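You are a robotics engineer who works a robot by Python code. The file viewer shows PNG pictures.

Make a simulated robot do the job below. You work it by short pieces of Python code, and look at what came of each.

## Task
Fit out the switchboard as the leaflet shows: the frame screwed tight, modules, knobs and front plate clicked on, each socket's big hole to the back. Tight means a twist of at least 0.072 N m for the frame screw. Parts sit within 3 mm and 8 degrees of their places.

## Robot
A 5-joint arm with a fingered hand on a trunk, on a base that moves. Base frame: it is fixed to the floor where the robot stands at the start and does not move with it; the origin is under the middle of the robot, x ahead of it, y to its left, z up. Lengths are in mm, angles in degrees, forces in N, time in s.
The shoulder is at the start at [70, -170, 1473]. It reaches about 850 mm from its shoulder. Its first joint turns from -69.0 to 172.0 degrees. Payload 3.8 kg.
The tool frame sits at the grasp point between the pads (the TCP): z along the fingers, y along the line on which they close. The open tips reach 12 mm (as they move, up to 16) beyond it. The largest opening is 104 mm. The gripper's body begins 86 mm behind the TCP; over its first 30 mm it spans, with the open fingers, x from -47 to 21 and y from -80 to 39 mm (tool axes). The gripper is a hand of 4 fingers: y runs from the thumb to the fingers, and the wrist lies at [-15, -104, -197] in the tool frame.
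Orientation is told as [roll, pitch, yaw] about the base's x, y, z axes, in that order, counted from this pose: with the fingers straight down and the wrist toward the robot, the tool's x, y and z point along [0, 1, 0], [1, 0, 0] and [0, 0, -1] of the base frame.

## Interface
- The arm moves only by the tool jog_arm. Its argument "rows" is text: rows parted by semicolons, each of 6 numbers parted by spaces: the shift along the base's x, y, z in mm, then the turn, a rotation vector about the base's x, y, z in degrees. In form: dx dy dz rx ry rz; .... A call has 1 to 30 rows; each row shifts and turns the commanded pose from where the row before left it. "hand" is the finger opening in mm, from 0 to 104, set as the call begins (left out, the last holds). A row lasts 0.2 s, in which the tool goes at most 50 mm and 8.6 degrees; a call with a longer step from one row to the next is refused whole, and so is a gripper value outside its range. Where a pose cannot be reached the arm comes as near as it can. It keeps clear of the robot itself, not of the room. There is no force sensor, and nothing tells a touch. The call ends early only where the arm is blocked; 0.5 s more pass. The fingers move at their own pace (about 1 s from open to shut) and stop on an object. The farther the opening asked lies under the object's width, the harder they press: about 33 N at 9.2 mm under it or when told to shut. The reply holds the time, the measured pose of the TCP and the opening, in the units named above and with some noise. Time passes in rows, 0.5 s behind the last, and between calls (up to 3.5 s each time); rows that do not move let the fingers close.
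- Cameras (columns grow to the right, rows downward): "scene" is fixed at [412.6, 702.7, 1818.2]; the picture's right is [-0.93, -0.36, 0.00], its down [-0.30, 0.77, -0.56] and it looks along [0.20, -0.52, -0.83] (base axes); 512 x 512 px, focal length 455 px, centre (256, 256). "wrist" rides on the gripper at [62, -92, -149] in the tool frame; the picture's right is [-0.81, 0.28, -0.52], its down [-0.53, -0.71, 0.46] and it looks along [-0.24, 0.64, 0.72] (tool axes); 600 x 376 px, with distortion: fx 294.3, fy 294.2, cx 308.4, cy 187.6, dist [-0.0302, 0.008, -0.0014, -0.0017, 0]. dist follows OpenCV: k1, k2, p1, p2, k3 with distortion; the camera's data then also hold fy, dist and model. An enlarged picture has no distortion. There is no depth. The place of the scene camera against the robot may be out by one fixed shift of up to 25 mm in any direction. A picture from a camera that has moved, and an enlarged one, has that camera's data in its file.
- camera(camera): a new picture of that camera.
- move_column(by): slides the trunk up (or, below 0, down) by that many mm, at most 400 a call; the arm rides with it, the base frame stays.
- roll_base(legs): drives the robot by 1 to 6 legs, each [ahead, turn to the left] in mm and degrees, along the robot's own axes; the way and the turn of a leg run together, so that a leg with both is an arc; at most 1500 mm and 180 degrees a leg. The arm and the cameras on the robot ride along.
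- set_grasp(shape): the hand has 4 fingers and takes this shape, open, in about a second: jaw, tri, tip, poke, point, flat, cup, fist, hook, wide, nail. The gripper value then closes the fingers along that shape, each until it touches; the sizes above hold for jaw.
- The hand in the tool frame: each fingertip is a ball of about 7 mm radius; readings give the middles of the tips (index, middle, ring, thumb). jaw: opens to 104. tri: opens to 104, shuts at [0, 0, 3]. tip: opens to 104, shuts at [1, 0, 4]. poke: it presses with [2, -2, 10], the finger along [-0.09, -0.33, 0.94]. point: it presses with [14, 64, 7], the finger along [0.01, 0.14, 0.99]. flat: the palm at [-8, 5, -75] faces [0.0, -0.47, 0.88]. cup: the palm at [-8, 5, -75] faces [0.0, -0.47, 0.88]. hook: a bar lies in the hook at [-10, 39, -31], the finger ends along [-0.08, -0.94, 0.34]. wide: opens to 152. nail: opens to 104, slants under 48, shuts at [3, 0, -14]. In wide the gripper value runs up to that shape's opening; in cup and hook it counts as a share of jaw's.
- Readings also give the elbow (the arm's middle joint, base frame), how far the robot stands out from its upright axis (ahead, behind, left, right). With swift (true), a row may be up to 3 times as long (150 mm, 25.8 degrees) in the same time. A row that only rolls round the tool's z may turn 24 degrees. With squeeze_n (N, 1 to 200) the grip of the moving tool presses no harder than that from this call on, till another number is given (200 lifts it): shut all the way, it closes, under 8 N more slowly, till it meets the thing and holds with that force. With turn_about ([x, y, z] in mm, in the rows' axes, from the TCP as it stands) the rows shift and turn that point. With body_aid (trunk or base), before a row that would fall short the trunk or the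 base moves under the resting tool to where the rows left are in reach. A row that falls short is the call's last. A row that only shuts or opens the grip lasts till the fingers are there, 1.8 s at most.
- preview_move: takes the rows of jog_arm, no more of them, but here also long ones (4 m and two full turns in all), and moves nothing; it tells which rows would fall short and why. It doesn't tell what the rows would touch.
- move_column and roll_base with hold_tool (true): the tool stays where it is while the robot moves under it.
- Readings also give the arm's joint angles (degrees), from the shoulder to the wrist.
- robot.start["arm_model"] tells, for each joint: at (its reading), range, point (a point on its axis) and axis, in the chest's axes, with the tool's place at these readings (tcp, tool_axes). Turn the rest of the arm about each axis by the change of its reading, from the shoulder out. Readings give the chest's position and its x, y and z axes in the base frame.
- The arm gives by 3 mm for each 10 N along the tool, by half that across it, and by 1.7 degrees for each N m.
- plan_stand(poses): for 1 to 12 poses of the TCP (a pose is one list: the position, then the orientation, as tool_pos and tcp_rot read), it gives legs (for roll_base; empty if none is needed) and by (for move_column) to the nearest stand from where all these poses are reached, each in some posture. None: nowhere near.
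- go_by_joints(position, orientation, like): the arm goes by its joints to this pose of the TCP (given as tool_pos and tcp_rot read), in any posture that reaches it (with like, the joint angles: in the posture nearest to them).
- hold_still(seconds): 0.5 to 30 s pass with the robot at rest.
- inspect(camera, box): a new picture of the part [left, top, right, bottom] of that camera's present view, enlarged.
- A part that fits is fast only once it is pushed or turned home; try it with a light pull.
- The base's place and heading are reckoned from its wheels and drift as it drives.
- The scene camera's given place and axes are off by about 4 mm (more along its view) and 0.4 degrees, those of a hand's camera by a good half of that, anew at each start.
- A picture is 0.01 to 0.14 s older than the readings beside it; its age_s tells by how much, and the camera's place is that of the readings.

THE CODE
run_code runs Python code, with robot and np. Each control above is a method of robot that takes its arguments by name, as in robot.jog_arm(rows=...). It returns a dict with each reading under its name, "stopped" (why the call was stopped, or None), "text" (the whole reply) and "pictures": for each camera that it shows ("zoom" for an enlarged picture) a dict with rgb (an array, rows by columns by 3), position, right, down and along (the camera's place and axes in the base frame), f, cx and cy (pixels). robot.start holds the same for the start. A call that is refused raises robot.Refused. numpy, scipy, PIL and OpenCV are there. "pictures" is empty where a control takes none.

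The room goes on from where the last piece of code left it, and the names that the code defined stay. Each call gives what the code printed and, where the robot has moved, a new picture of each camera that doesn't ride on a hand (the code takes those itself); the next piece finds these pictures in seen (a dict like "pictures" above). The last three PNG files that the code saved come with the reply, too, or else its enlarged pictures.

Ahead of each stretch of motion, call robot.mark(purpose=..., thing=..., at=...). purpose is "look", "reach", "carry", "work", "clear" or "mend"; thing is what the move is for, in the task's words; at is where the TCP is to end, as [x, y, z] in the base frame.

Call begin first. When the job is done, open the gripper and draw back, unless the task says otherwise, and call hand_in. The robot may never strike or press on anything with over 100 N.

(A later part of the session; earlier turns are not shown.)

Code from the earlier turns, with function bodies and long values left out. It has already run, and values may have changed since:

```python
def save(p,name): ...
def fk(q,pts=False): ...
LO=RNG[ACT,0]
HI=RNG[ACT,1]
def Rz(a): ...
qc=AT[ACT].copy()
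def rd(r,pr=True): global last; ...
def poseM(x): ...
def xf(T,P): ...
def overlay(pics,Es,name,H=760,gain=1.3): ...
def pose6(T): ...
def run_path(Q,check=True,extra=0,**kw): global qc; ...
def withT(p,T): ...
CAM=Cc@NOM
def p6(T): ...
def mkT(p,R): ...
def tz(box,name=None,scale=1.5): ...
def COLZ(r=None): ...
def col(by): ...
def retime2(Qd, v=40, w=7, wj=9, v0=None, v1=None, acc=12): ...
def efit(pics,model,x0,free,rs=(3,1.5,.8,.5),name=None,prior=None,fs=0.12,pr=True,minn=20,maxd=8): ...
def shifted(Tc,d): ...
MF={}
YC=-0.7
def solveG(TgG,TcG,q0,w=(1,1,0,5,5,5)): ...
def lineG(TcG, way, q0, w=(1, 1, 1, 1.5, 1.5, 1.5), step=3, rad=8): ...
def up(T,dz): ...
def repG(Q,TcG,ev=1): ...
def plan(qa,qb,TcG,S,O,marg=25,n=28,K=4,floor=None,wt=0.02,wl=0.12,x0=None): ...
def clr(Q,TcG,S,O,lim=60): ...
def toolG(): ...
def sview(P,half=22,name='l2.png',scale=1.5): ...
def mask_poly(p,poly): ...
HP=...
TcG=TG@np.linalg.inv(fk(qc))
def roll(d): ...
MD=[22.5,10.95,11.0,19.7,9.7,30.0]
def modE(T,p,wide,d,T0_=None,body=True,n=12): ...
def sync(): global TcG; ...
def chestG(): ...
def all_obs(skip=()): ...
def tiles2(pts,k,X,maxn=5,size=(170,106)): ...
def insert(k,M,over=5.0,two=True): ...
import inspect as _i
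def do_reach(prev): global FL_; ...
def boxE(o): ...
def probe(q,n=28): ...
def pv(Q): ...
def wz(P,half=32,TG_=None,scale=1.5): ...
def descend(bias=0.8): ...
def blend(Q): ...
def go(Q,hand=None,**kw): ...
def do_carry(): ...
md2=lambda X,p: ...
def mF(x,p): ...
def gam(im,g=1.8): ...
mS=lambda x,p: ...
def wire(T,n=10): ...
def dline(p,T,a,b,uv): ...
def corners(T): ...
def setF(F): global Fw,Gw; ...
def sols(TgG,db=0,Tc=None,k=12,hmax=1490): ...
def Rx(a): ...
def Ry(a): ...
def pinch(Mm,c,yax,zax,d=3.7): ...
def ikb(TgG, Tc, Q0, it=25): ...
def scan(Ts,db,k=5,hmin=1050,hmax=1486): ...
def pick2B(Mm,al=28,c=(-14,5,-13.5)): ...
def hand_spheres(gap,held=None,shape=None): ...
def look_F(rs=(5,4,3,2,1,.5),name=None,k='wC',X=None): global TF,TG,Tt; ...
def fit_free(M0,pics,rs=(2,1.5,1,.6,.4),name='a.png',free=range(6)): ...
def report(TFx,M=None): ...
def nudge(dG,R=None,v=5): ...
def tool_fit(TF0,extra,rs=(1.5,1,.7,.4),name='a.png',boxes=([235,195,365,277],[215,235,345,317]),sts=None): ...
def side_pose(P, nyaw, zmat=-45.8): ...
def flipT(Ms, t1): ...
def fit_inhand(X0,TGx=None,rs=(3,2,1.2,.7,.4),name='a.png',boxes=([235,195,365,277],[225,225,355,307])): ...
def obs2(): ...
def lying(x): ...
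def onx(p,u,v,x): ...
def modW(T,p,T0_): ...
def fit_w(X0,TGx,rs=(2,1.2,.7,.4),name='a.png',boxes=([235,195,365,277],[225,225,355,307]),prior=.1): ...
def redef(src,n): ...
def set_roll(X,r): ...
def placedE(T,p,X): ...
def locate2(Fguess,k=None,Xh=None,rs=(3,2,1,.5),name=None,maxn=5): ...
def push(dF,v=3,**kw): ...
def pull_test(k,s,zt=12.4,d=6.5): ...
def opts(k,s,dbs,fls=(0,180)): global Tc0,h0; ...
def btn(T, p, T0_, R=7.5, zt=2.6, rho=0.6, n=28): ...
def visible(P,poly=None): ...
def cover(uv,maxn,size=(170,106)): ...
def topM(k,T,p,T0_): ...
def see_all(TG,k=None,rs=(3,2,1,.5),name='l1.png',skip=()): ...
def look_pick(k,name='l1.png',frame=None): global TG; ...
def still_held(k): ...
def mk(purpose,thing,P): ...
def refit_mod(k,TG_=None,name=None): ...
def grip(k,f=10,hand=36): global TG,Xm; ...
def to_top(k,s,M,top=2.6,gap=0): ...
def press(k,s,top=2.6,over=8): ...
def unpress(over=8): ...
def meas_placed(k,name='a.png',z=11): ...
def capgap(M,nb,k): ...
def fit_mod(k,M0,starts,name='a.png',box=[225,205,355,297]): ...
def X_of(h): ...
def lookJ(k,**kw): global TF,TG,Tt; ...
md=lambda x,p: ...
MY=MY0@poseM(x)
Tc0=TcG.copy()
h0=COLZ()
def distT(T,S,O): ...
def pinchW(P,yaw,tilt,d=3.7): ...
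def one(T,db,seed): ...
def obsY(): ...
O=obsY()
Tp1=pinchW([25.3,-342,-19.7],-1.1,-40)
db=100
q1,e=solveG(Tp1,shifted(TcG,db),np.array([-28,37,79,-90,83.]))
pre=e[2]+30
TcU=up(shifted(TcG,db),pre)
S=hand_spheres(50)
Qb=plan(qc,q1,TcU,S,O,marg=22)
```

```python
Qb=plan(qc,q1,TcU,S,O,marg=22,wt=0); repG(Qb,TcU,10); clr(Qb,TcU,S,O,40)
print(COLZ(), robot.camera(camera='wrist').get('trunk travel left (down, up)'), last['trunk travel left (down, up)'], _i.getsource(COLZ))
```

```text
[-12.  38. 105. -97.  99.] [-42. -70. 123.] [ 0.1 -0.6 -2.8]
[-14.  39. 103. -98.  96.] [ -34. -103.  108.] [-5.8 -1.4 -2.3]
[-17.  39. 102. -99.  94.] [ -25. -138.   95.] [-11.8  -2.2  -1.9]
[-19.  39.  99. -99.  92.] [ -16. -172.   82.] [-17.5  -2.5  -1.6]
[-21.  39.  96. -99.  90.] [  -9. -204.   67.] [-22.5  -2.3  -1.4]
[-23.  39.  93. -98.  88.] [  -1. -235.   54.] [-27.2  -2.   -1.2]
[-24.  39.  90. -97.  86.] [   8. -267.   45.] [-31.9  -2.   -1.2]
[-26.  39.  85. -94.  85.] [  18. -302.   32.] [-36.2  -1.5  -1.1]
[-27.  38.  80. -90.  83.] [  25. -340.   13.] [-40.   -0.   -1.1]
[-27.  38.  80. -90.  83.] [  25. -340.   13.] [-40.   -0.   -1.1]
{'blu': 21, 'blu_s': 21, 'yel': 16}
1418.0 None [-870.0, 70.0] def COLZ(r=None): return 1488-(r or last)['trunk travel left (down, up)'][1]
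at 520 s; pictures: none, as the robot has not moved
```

```python
mk('mend','yellow module',Tp1[:3,3])
col(pre); roll(db); go(Qb,hand=50,v=40,w=8,v0=12,v1=7)
Tr=toolG(); TG=see_all(Tr,None,name='l1.png',skip=('yel',)); print(pose6(Tr),pose6(TG))
w=robot.camera(camera='wrist')['pictures']['wrist']; save(w,'b.png')
```

```text
t 521.0 tcp [555.2, -34.4, 978.1] [0.0, -0.6, -16.7] gap 35.8 q [-11.5  38.1 104.6 -96.6  98.7] base [28.6, -248.4, 75.1] chest [24.1, -247.7, 1466.3]  
t 522.5 tcp [582.4, 63.2, 978.0] [0.1, -0.7, -16.8] gap 35.8 q [-11.5  38.1 104.6 -96.6  98.7] base [48.6, -149.3, 75.3] chest [50.7, -147.3, 1464.9]  
t 525.2 tcp [578.2, -215.4, 871.7] [-40.1, -0.2, -15.1] gap 48.0 q [-27.5  37.7  80.2 -90.3  82.7] base [48.6, -149.3, 75.3] chest [49.2, -149.5, 1465.4]  
   cmd [ 579.5  -216.08  871.43  -40.1    -0.21  -15.18] dq [-0.23  0.03  0.44 -0.08  0.19]
['wD', 'blu', 'ora'] fit [-2.68 -2.19  0.43 -0.07 -0.03 -0.07] [250, 250, 250]
[  21.2  -343.77   17.59  -39.95   -0.     -1.13] [  23.88 -341.61   17.16  -39.88    0.03   -1.06]
at 525 s; pictures: scene, l1.png, b.png
```

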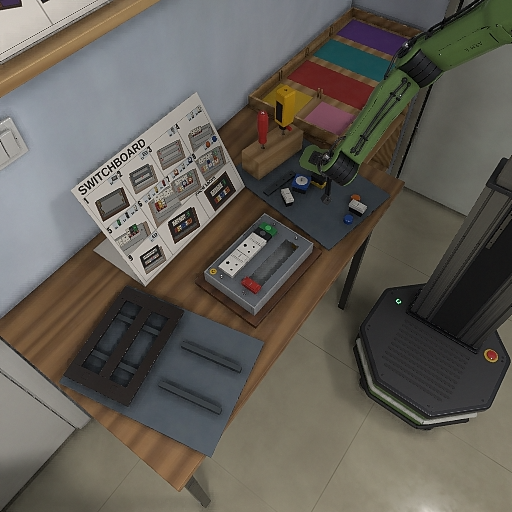

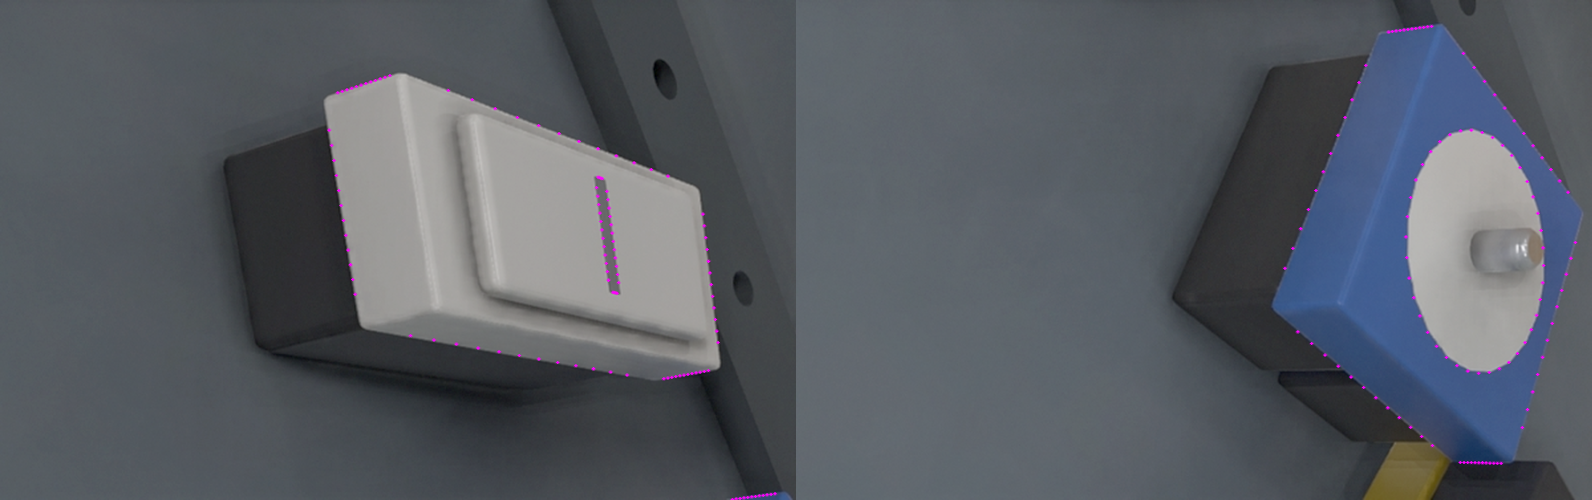

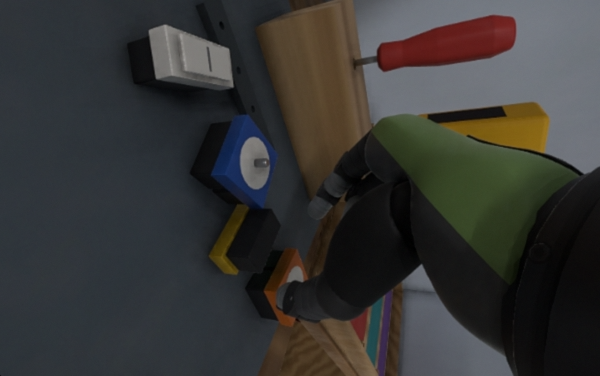

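```python
def fit_yel(M0,box,free=(0,1,5),rs=(2,1.5,1,.6,.4),scene=True,name='a.png'):
    ps=[withT(mask_poly(tz(box,None,1.5),HP),TG@CAM)]+([sview(xf(M0,[0,0,-14]),half=16,name=None,scale=1.5)] if scene else [])
    md=lambda x,p:np.vstack([modE(M0@poseM(x),p,False,MD,T0_=M0,body=True,n=18)]); x=efit(ps,md,np.zeros(6),free,rs=rs); overlay(ps,[md(x,p) for p in ps],name,H=600,gain=1.6); return M0@poseM(x)
MY=fit_yel(MY,[175,190,325,285]); print(p6(MY))
print('goal',pose6(Tp1),'now',pose6(TG)); print(last['fingertips'])
```

```text
fit [ 0.57  1.18  0.    0.    0.   -0.56] n 347 inl 229 rms 0.124 sd [0.02 0.03 0.17]
[  25.86 -341.79  -43.2   180.      0.     -0.57]
goal [  24.65 -339.61  -16.87  -40.     -0.     -1.1 ] now [  23.88 -341.61   17.16  -39.88    0.03   -1.06]
[[0.6, 32.6, 4.6], [-7.9, -3.5, -47.2], [-24.5, -7.3, -55.2], [0.1, -33.1, 3.1]]
at 525 s; pictures: a.png
```

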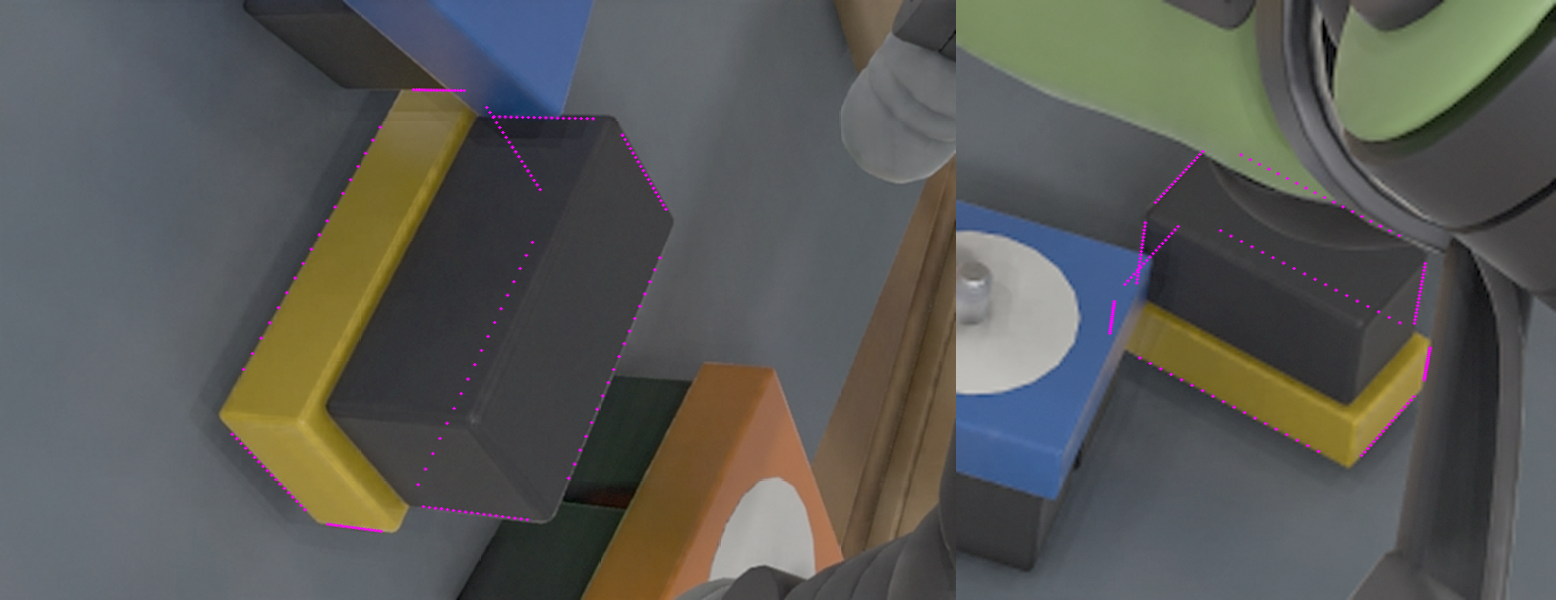

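```python
Tp1=pinchW([25.9,-342.6,-20.3],-0.6,-40); sync()
Qd=lineG(TcG,[up(Tp1,18),Tp1],qc,step=1.5,rad=6); print(pose6(TcG@fk(Qd[-1]))); O=obsY(); clr(Qd,TcG,hand_spheres(50),O,20)
run_path(retime2(Qd,v=10,w=3,v0=6,v1=3))
Tr=toolG(); TG=see_all(Tr,None,name=None,skip=('yel',)); print(pose6(Tr),pose6(TG))
MY=fit_yel(MY,[215,190,365,285],scene=False); print(p6(MY),'pinch centre',xf(TG,[0,-YC,3.7]))
```

```text
[  25.58 -340.48  -16.75  -38.78    2.87   -1.92]
{'table': 15, 'blu': 4, 'blu_s': 16}
t 526.6 tcp [580.7, -216.4, 837.2] [-39.2, 2.7, -16.1] gap 48.0 q [-22.7  35.1  69.9 -83.1  80.1] base [48.6, -149.3, 75.3] chest [49.3, -149.4, 1465.4]  
   cmd [ 580.86 -214.91  838.03  -38.83    2.62  -15.95] dq [ 0.27 -0.13 -0.53 -0.08 -0.22]
['wD', 'blu'] fit [-1.51 -1.97  0.43 -0.    0.22  0.25] [275, 275, 274]
[  24.08 -342.78  -16.92  -39.14    3.03   -2.12] [  25.67 -340.81  -17.34  -39.13    2.81   -2.37]
fit [-0.17 -0.02  0.    0.    0.    0.75] n 124 inl 90 rms 0.130 sd [0.03 0.06 0.3 ]
[  25.69 -341.78  -43.2   180.      0.     -1.32] pinch centre [  26.13 -343.17  -20.24]
at 527 s; pictures: scene, a.png
```

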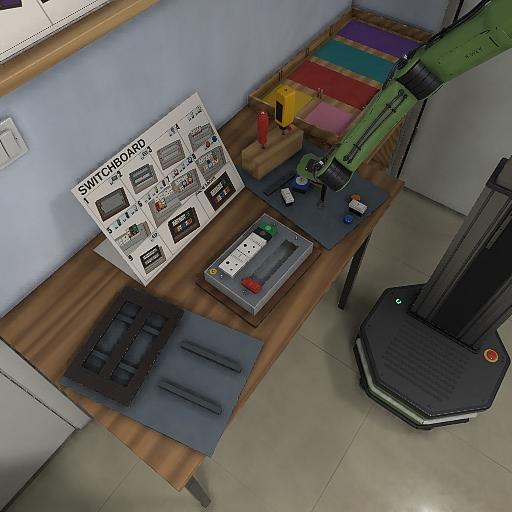

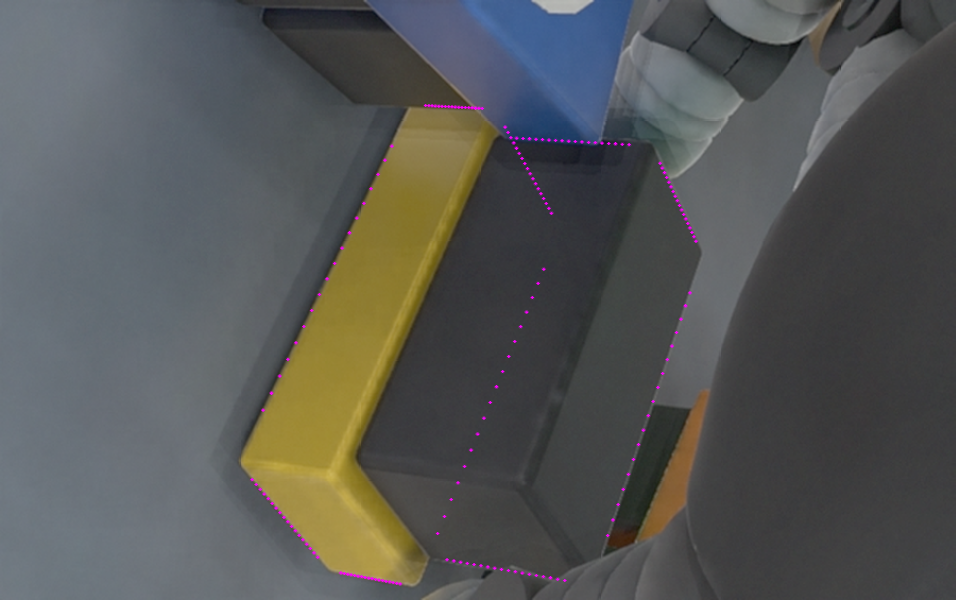

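```python
r=rd(robot.jog_arm(rows='0 0 0 0 0 0',hand=30,squeeze_n=5)); print(r['fingertips'])
TG=see_all(toolG(),None,name=None,skip=('yel',)); print(pose6(TG))
MY=fit_yel(MY,[215,190,365,285],scene=False); print(p6(MY))
XY=np.linalg.inv(TG)@MY
sync(); Tc0=TcG.copy(); h0=COLZ()
for P in([-20,-270],[-30,-290],[-10,-250]):
    for y in(-40,-35,-30):
        print(P,'yaw',y,' | '.join(one(pinchW(P+[-24],y,t),0,[-35,35,95,-85,150]) for t in(15,20,25)),'|| pick2',one(pinchW([P[0]+9,P[1]+14,-35],y,-45),0,[10,30,30,-95,88]))
```

```text
t 527.7 tcp [580.8, -216.3, 837.1] [-39.2, 2.7, -16.1] gap 35.1 q [-22.7  35.1  69.9 -83.1  80.1] base [48.6, -149.3, 75.3] chest [49.3, -149.4, 1465.4]  
[[0.7, 24.2, 4.5], [-7.9, -4.2, -50.3], [-25.1, -6.1, -59.4], [-0.6, -26.8, 2.6]]
['wD', 'blu'] fit [-1.52 -2.02  0.48 -0.01  0.25  0.23] [276, 276, 276]
[  25.87 -340.57  -17.58  -39.09    2.8    -2.33]
fit [-0.93 -0.52  0.    0.    0.   -0.12] n 125 inl 102 rms 0.122 sd [0.03 0.05 0.25]
[  24.78 -341.24  -43.2   180.      0.     -1.2 ]
[-20, -270] yaw -40 [-41  39 104 -85 155] h1399 m17 | [-47  45 114 -88 164] h1356 m7 | - || pick2 [ 24  31   9 -86  86] h1443 m6
[-20, -270] yaw -35 [-45  43 108 -83 155] h1383 m17 | [-52  50 117 -86 166] h1340 m6 | - || pick2 [ 16  30  22 -91  85] h1450 m20
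[-20, -270] yaw -30 [-49  47 112 -82 155] h1367 m16 | [-58  56 121 -84 169] h1323 m2 | - || pick2 [  9  30  37 -97  84] h1444 m18
[-30, -290] yaw -40 [-45  41 109 -85 158] h1387 m13 | [-53  48 118 -89 169] h1342 m3 | - || pick2 [ 23  30   5 -82  87] h1459 m2
[-30, -290] yaw -35 [-50  45 113 -84 159] h1369 m13 | - | - || pick2 [ 15  29  19 -87  87] h1468 m17
[-30, -290] yaw -30 [-55  50 117 -83 161] h1351 m11 | - | - || pick2 [  7  29  35 -93  86] h1462 m21
[-10, -250] yaw -40 [-36  39 100 -84 152] h1408 m20 | [-42  44 109 -87 160] h1367 m11 | [-49  50 118 -90 171] h1326 m1 || pick2 [ 24  32  13 -91  85] h1425 m10
[-10, -250] yaw -35 [-40  41 104 -82 151] h1394 m20 | [-47  48 113 -85 161] h1353 m10 | - || pick2 [ 17  32  26 -95  84] h1429 m19
[-10, -250] yaw -30 [-44  45 107 -81 151] h1380 m21 | [-51  52 116 -83 163] h1339 m9 | - || pick2 [  11   32   39 -100   82] h1422 m14
at 528 s; pictures: scene, a.png
```

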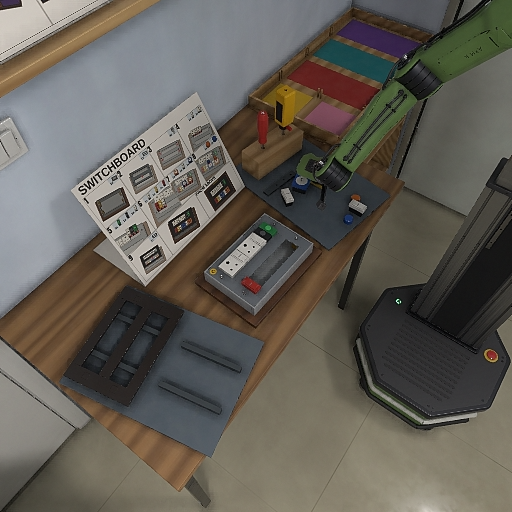

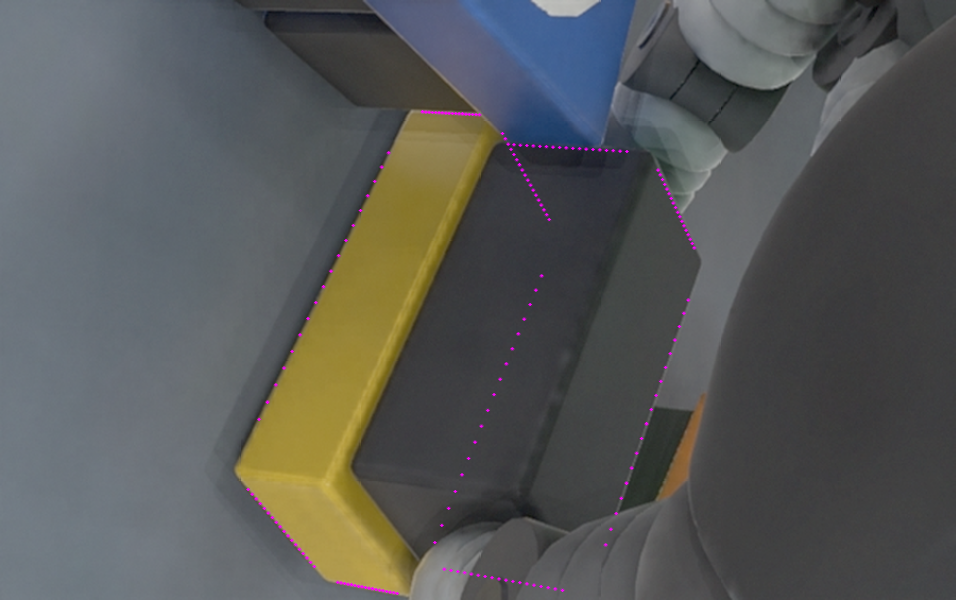

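```python
sync(); A=TcG@fk(qc); O=obsY(); S=hand_spheres(36,[np.r_[xf(XY,[x,0,z]),12] for x in(-12,12) for z in(-8,-19)])
Tr1=pinchW([-15,-262,-24],-34,18); qr,e=solveG(Tr1,TcG,np.array([-45,43,108,-83,155.])); Mr=Tr1@XY
low=lambda M:xf(M,np.array([[x,y,z] for x in(-22,22) for y in(-10.7,10.7) for z in(-.2,-10.8)]))[:,2]
print(qr,e,'module z axis',Mr[:3,2],'lowest',np.sort(low(Mr))[:3])
Qa=lineG(TcG,[mkT(np.array([-2,-1.5,10.]),np.eye(3))@A,mkT(np.array([-16,-1,30.]),np.eye(3))@A],qc,step=2,rad=6)
Qb=plan(Qa[-1],qr,TcG,S,O,marg=20,wt=0); repG(Qb,TcG,10); clr(Qb,TcG,S,O,30); print(pose6(TcG@fk(Qa[-1])))
print({j:round(v,1) for j,v in distT(Tr1,hand_spheres(54),O).items() if v<40})
```

```text
[-47.69  46.82 112.36 -83.78 159.4 ] [   0.     -0.   -105.06    0.      0.     -0.  ] module z axis [ 0.51  0.67 -0.54] lowest [-44.83 -42.93 -39.08]
[-28.  36.  81. -91.  83.] [  10. -341.   12.] [-39.7   1.2  -1.5]
[-31.  36.  85. -92.  92.] [   2. -350.   14.] [-35.3  -2.5  -6.1]
[-33.  37.  88. -91. 101.] [   3. -342.   19.] [-27.8  -5.7  -9.5]
[-36.  39.  93. -89. 111.] [   6. -324.   27.] [-18.7  -7.6 -12.9]
[-38.  40.  97. -88. 121.] [   2. -313.   36.] [-10.9  -8.3 -17.3]
[-41.  41. 101. -88. 130.] [  -3. -307.   45.] [ -3.8  -8.1 -22.1]
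[-44.  43. 105. -86. 140.] [  -7. -293.   58.] [  4.   -6.4 -26.2]
[-46.  45. 109. -85. 150.] [ -11. -275.   71.] [ 11.6  -3.4 -29.9]
[-48.  47. 112. -84. 159.] [ -16. -263.   85.] [ 18.  -0. -34.]
[-48.  47. 112. -84. 159.] [ -16. -263.   85.] [ 18.  -0. -34.]
{'table': 28, 'blu': 14, 'blu_s': 29, 'ora': 21}
[   9.61 -341.42   12.02  -39.73    1.17   -1.54]
{'table': 13.3, 'blu': 7.4, 'blu_s': 30.1}
at 528 s; pictures: none, as the robot has not moved
```

```python
for P in([-15,-262],[-30,-262],[-35,-250],[-25,-245]):
    T1=pinchW(P+[-24],-34,18); T2=pinchW([P[0]+7,P[1]+10,-34.5],-34,-45)
    print(P,one(T1,0,qr),{j:int(v) for j,v in distT(T1,hand_spheres(54),O).items() if v<25},'|',one(T2,0,[15,30,25,-92,85]),{j:int(v) for j,v in distT(T2,hand_spheres(58),O).items() if v<25})
```

```text
[-15, -262] [-48  47 112 -84 159] h1360 m12 {'table': 13, 'blu': 7} | [ 15  31  26 -93  85] h1445 m22 {'box': 0, 'table': 2, 'wD': 7, 'blu': 7, 'psA': 21, 'pwC': 3, 'pblk': -9, 'pgrn': -9}
[-30, -262] [-49  47 117 -88 161] h1345 m11 {'table': 13, 'blu': 22} | [ 14  29  28 -94  86] h1453 m21 {'box': 0, 'table': 2, 'wD': 10, 'blu': 15, 'pwC': 9, 'pblk': -1, 'pgrn': -1}
[-35, -250] [-47  46 118 -90 159] h1341 m13 {'table': 13} | [ 14  29  31 -97  86] h1446 m18 {'box': 0, 'table': 2, 'wD': 7, 'psA': 21, 'pwC': 6, 'pblk': 3, 'pgrn': 4}
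[-25, -245] [-45  46 114 -88 157] h1352 m14 {'table': 13, 'blu': 21} | [ 15  30  31 -97  85] h1437 m17 {'box': 0, 'table': 2, 'wD': 0, 'psA': 13, 'pwC': -2, 'pblk': -4, 'pgrn': 0}
at 528 s; pictures: none, as the robot has not moved
```

```python
for P in([-25,-295],[-35,-305],[-30,-320],[-40,-325]):
  for y,t in((-34,16),(-40,18)):
    T1=pinchW(P+[-24],y,t); T2=pinchW([P[0]+7,P[1]+10,-34.5],y,-45)
    print(P,y,one(T1,0,qr),{j:int(v) for j,v in distT(T1,hand_spheres(54),O).items() if v<25},'|',one(T2,0,[15,30,25,-92,85]),{j:int(v) for j,v in distT(T2,hand_spheres(58),O).items() if v<25})
```

```text
[-25, -295] -34 [-53  47 115 -83 162] h1360 m10 {'table': 13, 'blu': 24} | [ 14  29  20 -86  86] h1472 m17 {'box': 0, 'table': 2, 'wD': 23, 'blu': -5, 'blu_s': 9, 'pblk': 13, 'pgrn': -2}
[-25, -295] -40 [-50  45 113 -86 165] h1365 m7 {'table': 13} | - {'box': 0, 'table': 2, 'wD': 23, 'blu': -3, 'blu_s': 8, 'pblk': 11, 'pgrn': -4}
[-35, -305] -34 [-57  49 119 -85 165] h1346 m6 {'table': 13, 'wA': 22} | [ 13  28  19 -85  87] h1482 m17 {'box': 0, 'table': 2, 'blu': 0, 'blu_s': 13, 'pblk': 23, 'pgrn': 9}
[-35, -305] -40 [-54  46 117 -87 167] h1351 m4 {'table': 13} | - {'box': 0, 'table': 2, 'blu': 1, 'blu_s': 10, 'pblk': 19, 'pgrn': 3}
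[-30, -320] -34 [-60  51 119 -82 168] h1345 m3 {'table': 13, 'wA': 22} | [ 13  28  16 -81  87] h1487 m13 {'box': 1, 'table': 2, 'blu': 0, 'blu_s': 6, 'pgrn': 16}
[-30, -320] -40 [-57  47 117 -85 170] h1353 m2 {'table': 13, 'wA': 24} | - {'box': 1, 'table': 2, 'blu': 1, 'blu_s': 6, 'pgrn': 13}
[-40, -325] -34 - {'table': 13, 'wA': 12} | [ 12  27  16 -81  88] h1494 m14 {'box': 3, 'table': 2, 'wA': 24, 'blu': 8, 'blu_s': 15, 'pgrn': 24}
[-40, -325] -40 - {'table': 13, 'wA': 14} | - {'box': 4, 'table': 2, 'blu': 10, 'blu_s': 16, 'pgrn': 17}
at 528 s; pictures: none, as the robot has not moved
```

```python
for P in([-35,-262],[-42,-268],[-42,-280],[-48,-270]):
  for y,t in((-34,16),(-28,14)):
    T1=pinchW(P+[-24],y,t); T2=pinchW([P[0]+7,P[1]+10,-34.5],y,-39)
    print(P,y,one(T1,0,qr),{j:int(v) for j,v in distT(T1,hand_spheres(54),O).items() if v<25},'|',one(T2,0,[15,30,25,-92,85]),{j:int(v) for j,v in distT(T2,hand_spheres(58),O).items() if v<25})
```

```text
[-35, -262] -34 [-47  45 115 -88 157] h1356 m15 {'table': 13} | [ 12  28  27 -87  92] h1482 m24 {'box': 16, 'table': 2, 'wD': 17, 'blu': 16, 'pblk': 17, 'pgrn': 16}
[-35, -262] -28 [-49  47 116 -85 153] h1355 m17 {'table': 13, 'blu': 24} | [  3  28  46 -95  90] h1465 m20 {'box': 16, 'table': 2, 'wD': 15, 'blu': 20}
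[-42, -268] -34 [-49  45 118 -89 158] h1347 m13 {'table': 13} | [ 11  27  27 -86  92] h1489 m25 {'box': 16, 'table': 2, 'wD': 23, 'blu': 16, 'pblk': 23, 'pgrn': 20}
[-42, -268] -28 [-51  48 119 -86 155] h1346 m15 {'table': 13, 'kb': 23} | [  2  28  47 -95  91] h1470 m20 {'box': 16, 'table': 2, 'wD': 20, 'blu': 19}
[-42, -280] -34 [-51  47 119 -88 160] h1345 m11 {'table': 13, 'kb': 23} | [ 11  27  25 -84  93] h1496 m22 {'box': 16, 'table': 2, 'blu': 8, 'pgrn': 20}
[-42, -280] -28 [-54  49 120 -86 158] h1342 m12 {'table': 13, 'kb': 22} | [  2  27  45 -92  91] h1479 m22 {'box': 16, 'table': 2, 'blu': 11}
[-48, -270] -34 [-50  46 120 -91 159] h1340 m13 {'table': 13, 'kb': 19} | [ 11  26  28 -87  93] h1492 m26 {'box': 16, 'table': 2, 'blu': 18}
[-48, -270] -28 [-52  48 121 -88 156] h1338 m14 {'table': 13, 'kb': 17} | [  1  27  48 -95  91] h1471 m19 {'box': 16, 'table': 2, 'wD': 24, 'blu': 22}
at 528 s; pictures: none, as the robot has not moved
```

```python
Tr1=pinchW([-38,-264,-24],-28,15.5); qr,e=solveG(Tr1,TcG,qr); print(qr,e)
Qb=plan(Qa[-1],qr,TcG,S,O,marg=20,wt=0); clr(Qb,TcG,S,O,30)
mk('mend','yellow module',Tr1[:3,3])
go(np.vstack([Qa,Qb[1:]]),v=22,w=5.5,v0=5,v1=6); print(last['fingertips'])
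def fit_inhand(X0,name='a.png',box=[225,185,375,280]):
    p=mask_poly(tz(box,None,1.5),HP); md=lambda x,p:modE(X0@poseM(x),p,False,MD,T0_=X0,body=True,n=18); x=efit([p],md,np.zeros(6),range(6),rs=(2,1.5,1,.6,.4),prior=lambda y:y*[.15,.15,.15,.03,.05,.05]); overlay([p],[md(x,p)],name,H=600,gain=1.6); return X0@poseM(x)
X2=fit_inhand(XY); print(p6(np.linalg.inv(XY)@X2))
```

```text
[-51.96  49.59 119.72 -86.15 157.46] [   0.     -0.   -126.78    0.      0.     -0.  ]
{'table': 28, 'blu': 14, 'ora': 29}
t 531.8 tcp [537.4, -125.4, 960.8] [15.7, -0.1, -41.8] gap 34.6 q [-52.   49.9 119.7 -86.1 157.7] base [48.6, -149.3, 75.3] chest [49.3, -149.4, 1465.4]  
   cmd [ 535.57 -126.71  960.99   15.46   -0.13  -41.86] dq [-0.04  0.31 -0.02  0.05  0.24]
[[0.7, 24.2, 4.5], [-8.1, -2.3, -56.8], [-25.5, -4.8, -65.2], [-0.6, -26.8, 2.6]]
fit [-0.09 -0.08 -0.06 -0.91 -0.14  0.54] n 111 inl 70 rms 0.058 sd [0.12 0.19 0.11 0.37 0.26 0.3 ]
[-0.09 -0.08 -0.06 -0.91 -0.14  0.54]
at 532 s; pictures: scene, a.png
```

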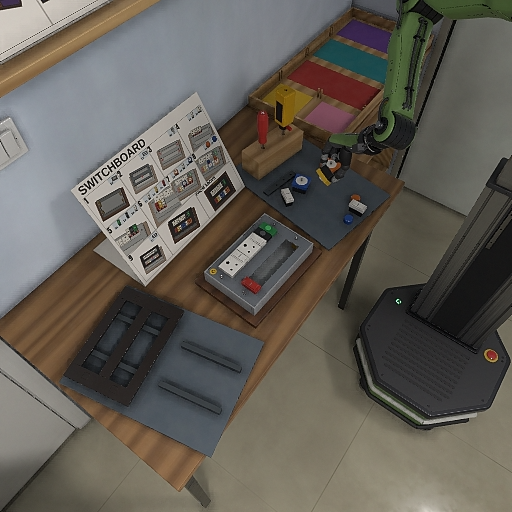

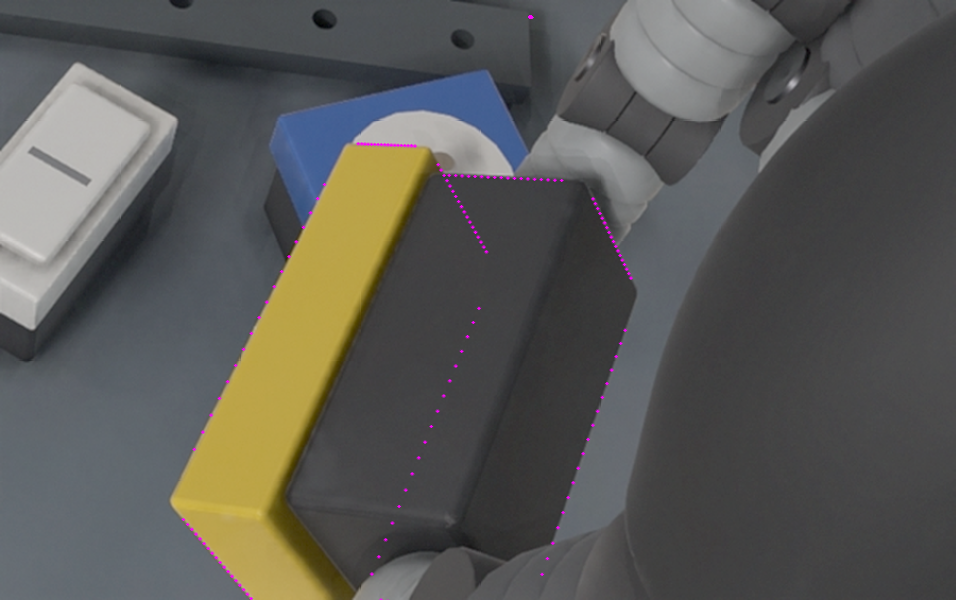

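```python
XY=X2; Tr=toolG(); TG=see_all(Tr,None,name=None,skip=('yel',)); print(pose6(Tr),pose6(TG))
M=TG@XY; zl=np.sort(low(M))[:2]; print(M[:3,2],zl); d=-45.8-zl[0]-1.0; print(d)
col(d)
Tr=toolG(); TG=see_all(Tr,None,name=None,skip=('yel',)); print(pose6(Tr),pose6(TG))
X2=fit_inhand(XY); M=TG@X2; print(p6(np.linalg.inv(XY)@X2),M[:3,2],np.sort(low(M))[:2])
```

```text
['wD', 'wA', 'blu'] fit [-2.1  -0.6   1.73 -0.21  0.2   0.14] [180, 177, 177]
[ -39.53 -264.39  108.46   15.62   -0.07  -27.76] [ -37.79 -264.18  106.74   15.9    -0.15  -27.9 ]
[ 0.42  0.69 -0.59] [82.17 83.82]
-128.96705395451988
t 533.8 tcp [536.6, -126.2, 832.1] [15.7, -0.2, -41.8] gap 34.6 q [-52.2  50.  120.  -86.3 157.9] base [48.6, -149.3, 75.3] chest [48.7, -149.8, 1335.9]  
['wD', 'wA', 'blu'] fit [-1.72 -1.44  0.49 -0.15  0.06  0.14] [235, 233, 231]
[ -40.09 -265.79  -21.1    15.56   -0.09  -27.78] [ -38.34 -264.3   -21.58   15.72   -0.07  -27.93]
fit [-0.22 -0.87 -0.55  0.85  0.15  0.18] n 105 inl 83 rms 0.040 sd [0.11 0.16 0.1  0.32 0.23 0.27]
[-0.22 -0.87 -0.55  0.85  0.15  0.18] [ 0.43  0.7  -0.58] [-45.22 -43.67]
at 534 s; pictures: scene, a.png
```

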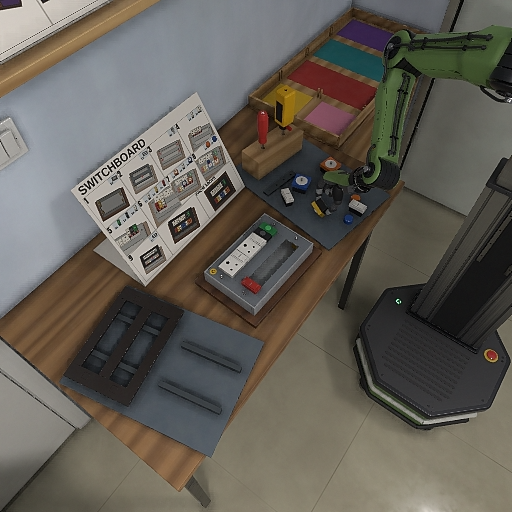

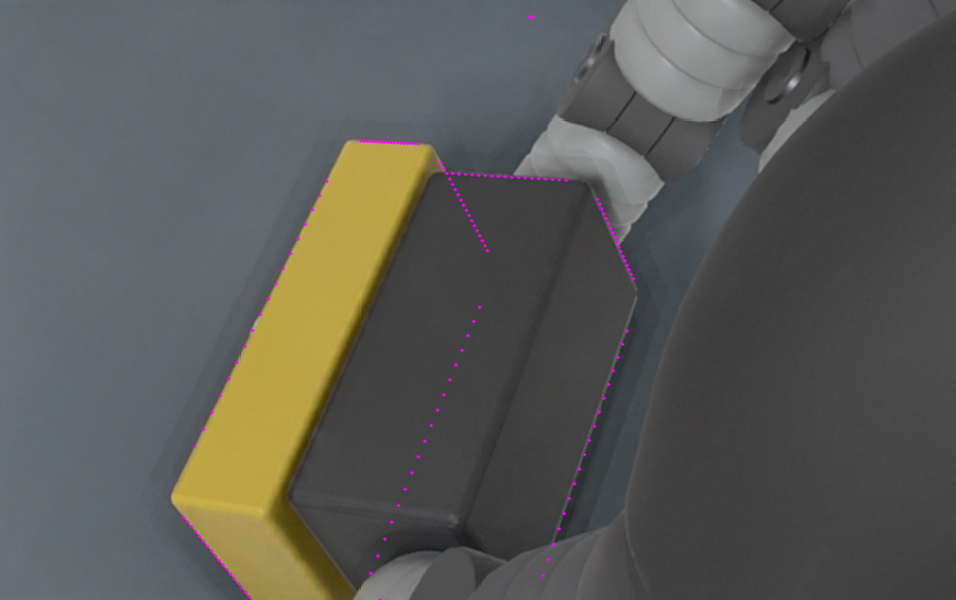

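```python
r=rd(robot.jog_arm(rows='0 0 0 0 0 0; 0 0 0 0 0 0',hand=58))
TG=see_all(toolG(),None,name=None,skip=('yel',))
u=Rz(-28.5)@[1,0,0]; v=Rz(-28.5)@[0,1,0]; edge=xf(M,[0,10.95,0]) if xf(M,[0,10.95,0])[2]<xf(M,[0,-10.95,0])[2] else xf(M,[0,-10.95,0]); print(edge)
ML0=mkT(np.r_[edge[:2],-45.8+11.6],Rz(-28.5)@Rx(180+93.5)); print(ML0[:3,2])
ML=fit_yel(ML0,[215,200,365,295],free=(0,1,2,3,4,5),rs=(4,3,2,1.5,1,.6,.4)); print(ML.round(2))
```

```text
t 535.2 tcp [536.9, -126.2, 831.6] [15.6, -0.2, -41.8] gap 58.8 q [-52.1  49.9 119.9 -86.2 157.8] base [48.6, -149.3, 75.3] chest [49.0, -149.7, 1335.9]  
['wD', 'wA', 'blu'] fit [-1.63 -1.36  0.47 -0.15  0.07  0.15] [233, 233, 232]
[ -31.69 -251.64  -44.77]
[0.48 0.88 0.06]
fit [-1.25 -0.53  0.49 -0.33 -2.35 -0.18] n 280 inl 201 rms 0.074 sd [0.04 0.07 0.03 0.12 0.08 0.19]
[[   0.9     0.03    0.44  -32.58]
 [  -0.44    0.05    0.9  -250.63]
 [   0.01   -1.      0.06  -33.65]
 [   0.      0.      0.      1.  ]]
at 535 s; pictures: scene, a.png
```

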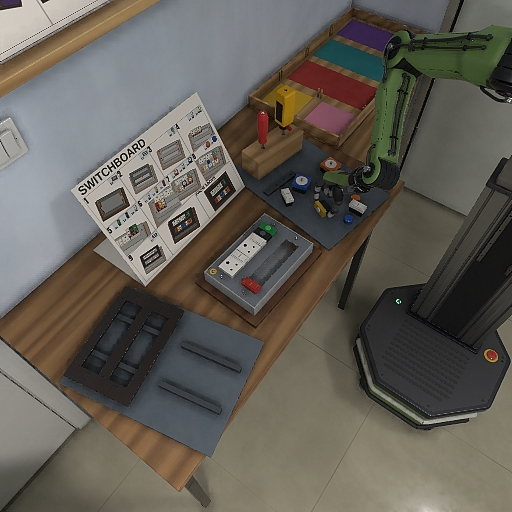

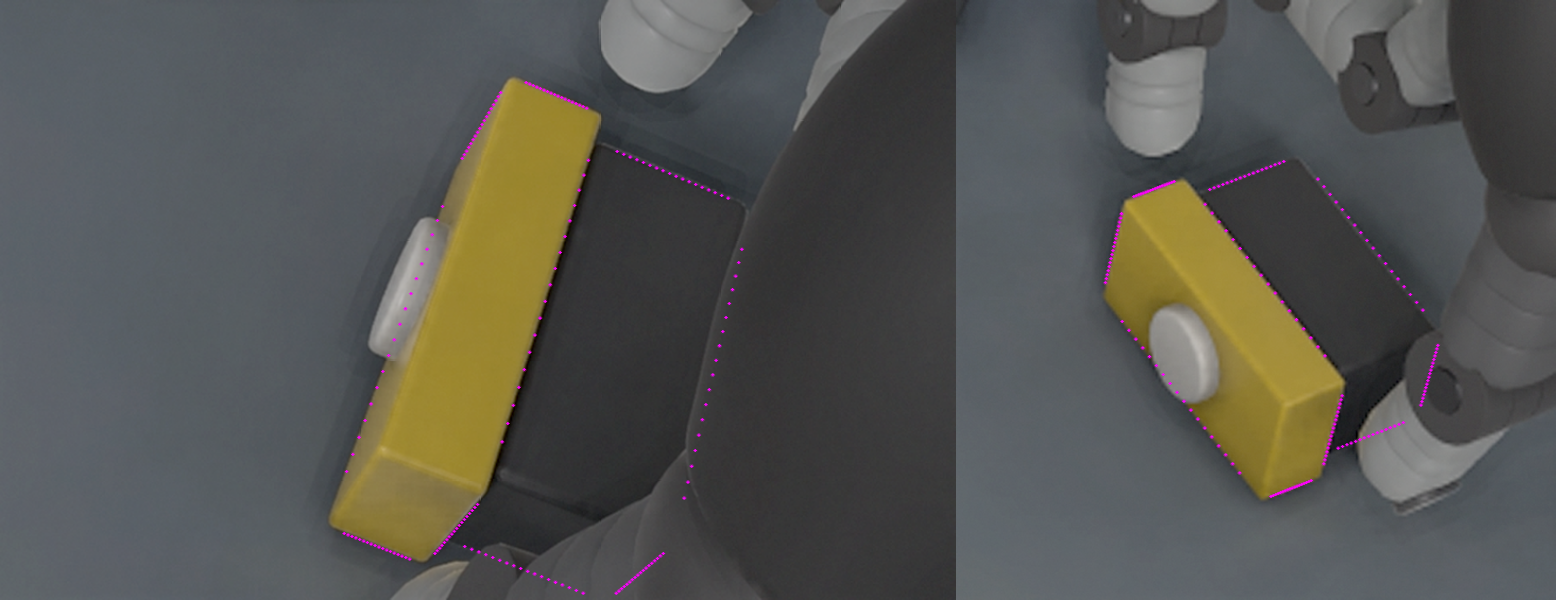

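```python
sync(); yl=np.degrees(np.arctan2(ML[1,0],ML[0,0])); Pc=xf(ML,[0,-.5,-6]); print(yl,Pc)
Tp2=pinchW(Pc,yl,-40); q2,e=solveG(Tp2,TcG,np.array([2,28,47,-95,90.])); print(q2,e,COLZ()+e[2])
pre=e[2]; TcU=up(TcG,pre); O=obsY(); cy=xf(ML,[0,0,-14]); O['yel']=([cy[0],cy[1],-34.3],[22.5,16.5,11.5],yl); S=hand_spheres(58)
Th=mkT(np.array([2,4,24.]),np.eye(3))@Tp2; qh=lineG(TcU,[Th],q2)[-1]; Qb=plan(qc,qh,TcU,S,O,marg=20,wt=0); repG(Qb,TcU,10); clr(Qb,TcU,S,O,30)
print({j:int(v) for j,v in distT(Tp2,S,O).items() if v<25})
```

```text
-26.168167739750277 [ -35.23 -256.04  -33.48]
[ -0.    28.21  52.64 -98.83  89.08] [  0.    0.  120.3  -0.    0.    0. ] 1457.2972847443828
[-52.  50. 120. -86. 158.] [ -38. -264.   98.] [ 15.7  -0.1 -28. ]
[-46.  45. 115. -89. 149.] [ -36. -261.   78.] [ 11.6  -1.9 -28.6]
[-39.  40. 109. -93. 139.] [ -36. -259.   58.] [  5.8  -4.1 -29.2]
[-32.  37. 102. -97. 130.] [ -35. -256.   41.] [ -1.3  -6.  -29.2]
[ -26.   34.   95. -100.  122.] [ -34. -254.   26.] [ -9.   -7.1 -28.3]
[ -20.   33.   88. -104.  112.] [ -33. -254.   19.] [-17.9  -7.7 -27.3]
[ -13.   31.   80. -109.  103.] [ -36. -252.   19.] [-27.8  -7.3 -26.7]
[  -7.   30.   71. -110.   95.] [ -37. -249.   13.] [-35.9  -5.  -26.3]
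[  -2.   29.   60. -105.   89.] [ -33. -249.   -7.] [-40.6  -1.4 -25.4]
[  -2.   29.   60. -105.   89.] [ -33. -249.   -7.] [-40.6  -1.4 -25.4]
{'table': 26, 'blu': 28, 'yel': 9}
{'box': 14, 'table': 3, 'wD': 18, 'blu': 22, 'yel': 4}
at 535 s; pictures: none, as the robot has not moved
```

```python
mk('mend','yellow module',Tp2[:3,3])
col(pre); go(Qb,v=36,w=8,v0=12,v1=7)
Tr=toolG(); TG=see_all(Tr,None,name='l1.png',skip=('yel',)); print(pose6(Tr),pose6(TG),pose6(Tp2))
ML2=fit_yel(ML,[175,195,325,290],free=(0,2,4),scene=False); print(p6(np.linalg.inv(ML)@ML2))
```

```text
t 537.2 tcp [537.7, -126.9, 952.1] [15.7, -0.2, -41.8] gap 58.7 q [-52.2  50.1 120.  -86.3 157.9] base [48.6, -149.3, 75.3] chest [49.7, -150.7, 1456.2]  
t 540.5 tcp [545.1, -113.2, 846.0] [-40.7, -1.6, -39.3] gap 58.7 q [  -2.    29.5   59.4 -104.6   88.8] base [48.6, -149.3, 75.3] chest [49.4, -150.6, 1456.2]  
   cmd [ 545.12 -114.42  847.94  -40.64   -1.52  -39.26] dq [-0.01  0.03 -0.16  0.04  0.02]
['wD', 'wA', 'blu'] fit [-1.99 -0.88  0.6   0.05  0.32  0.39] [279, 279, 278]
[ -34.8  -251.     -7.78  -40.79   -1.33  -25.24] [ -32.75 -250.14   -8.38  -40.69   -1.65  -25.63] [ -34.81 -253.59  -30.64  -40.      0.    -26.17]
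fit [0.02 0.   1.13 0.   1.08 0.  ] n 135 inl 112 rms 0.148 sd [0.04 0.07 0.13]
[0.02 0.   1.13 0.   1.08 0.  ]
at 540 s; pictures: scene, l1.png, a.png
```

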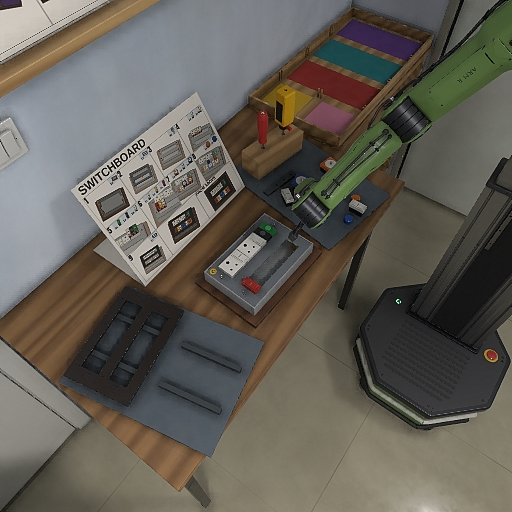

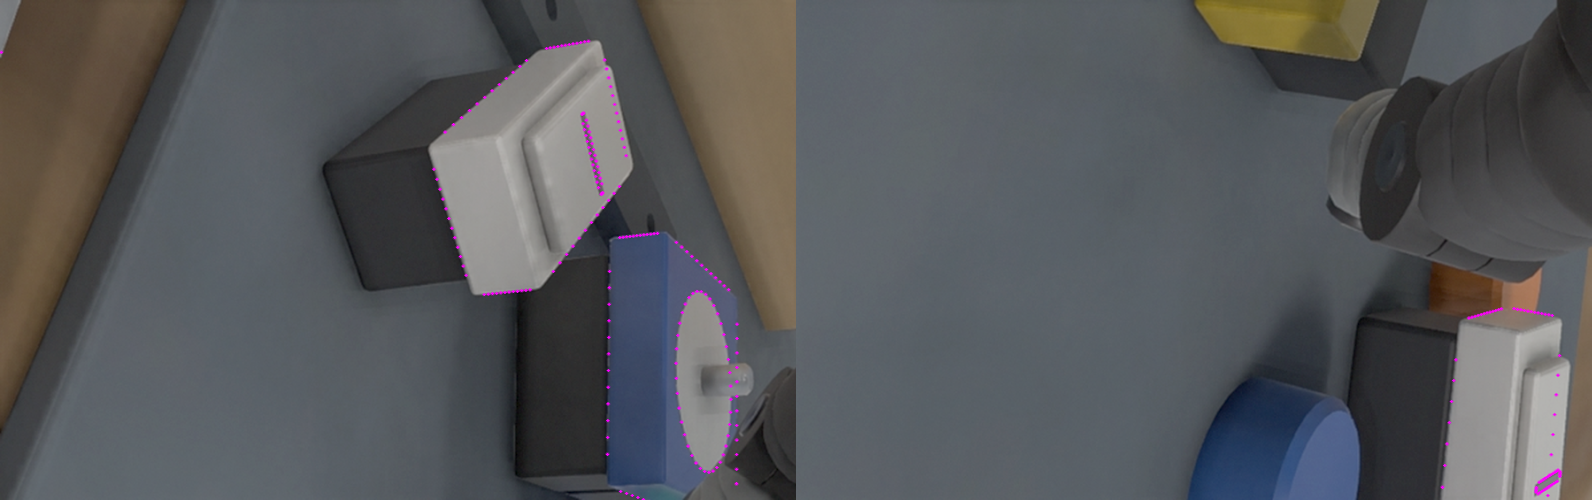

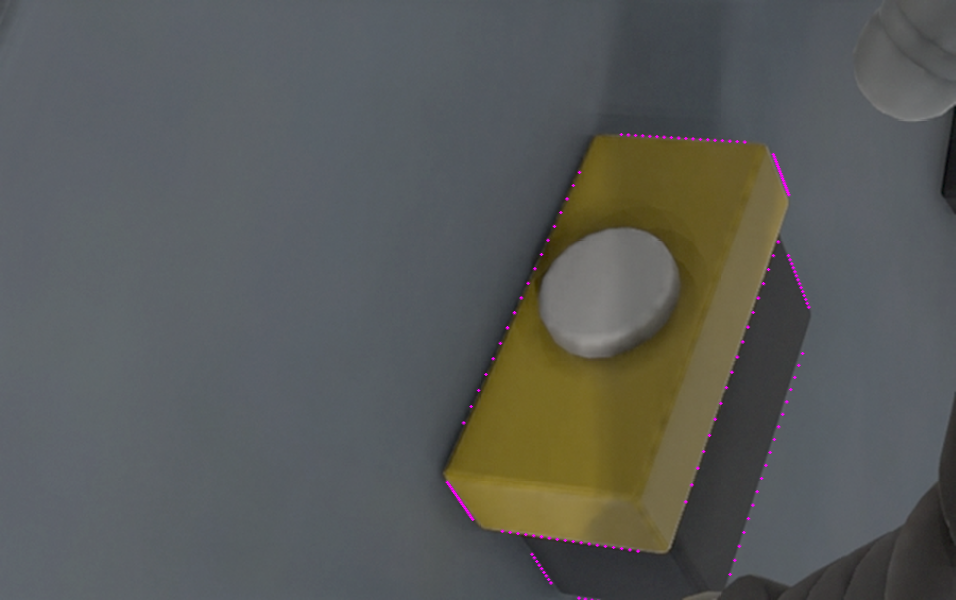

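```python
ML=ML2; sync(); yl=np.degrees(np.arctan2(ML[1,0],ML[0,0])); Tp2=pinchW(xf(ML,[0,-.5,-6.2]),yl,-40)
Qd=lineG(TcG,[up(Tp2,11),Tp2],qc,step=1.5,rad=5); print(pose6(TcG@fk(Qd[-1])))
run_path(retime2(Qd,v=8,w=3,v0=6,v1=3))
Tr=toolG(); TG=see_all(Tr,None,name=None,skip=('yel',)); print(pose6(Tr),pose6(TG),pose6(Tp2))
ML=fit_yel(ML,[215,195,365,290],free=(0,2,4),scene=False); X=np.linalg.inv(ML)@TG; print('tips in module',xf(X,[[.5,36,4.2],[0,-37,3.2]]).round(1))
```

```text
[ -34.45 -252.61  -30.71  -40.22   -0.52  -26.98]
t 541.6 tcp [543.0, -114.0, 823.8] [-40.3, -0.4, -40.7] gap 58.7 q [  0.9  28.3  51.6 -99.2  89.2] base [48.6, -149.3, 75.3] chest [49.4, -150.6, 1456.2]  
   cmd [ 543.13 -117.46  825.5   -40.24   -0.49  -40.68] dq [ 0.32  0.01 -0.24 -0.05 -0.12]
['wD', 'wA', 'blu'] fit [-1.04 -0.62  0.44  0.15  0.4   0.31] [155, 155, 155]
[ -35.99 -251.56  -30.24  -40.26   -0.03  -26.72] [ -34.73 -251.02  -30.68  -40.21   -0.45  -27.03] [ -34.44 -252.72  -30.59  -40.      0.    -27.25]
fit [-0.13  0.    0.47  0.   -1.11  0.  ] n 48 inl 44 rms 0.055 sd [0.05 0.07 0.39]
tips in module [[ 34.3   0.2  -5.8]
 [-38.7  -0.6  -4.4]]
at 542 s; pictures: scene, a.png
```

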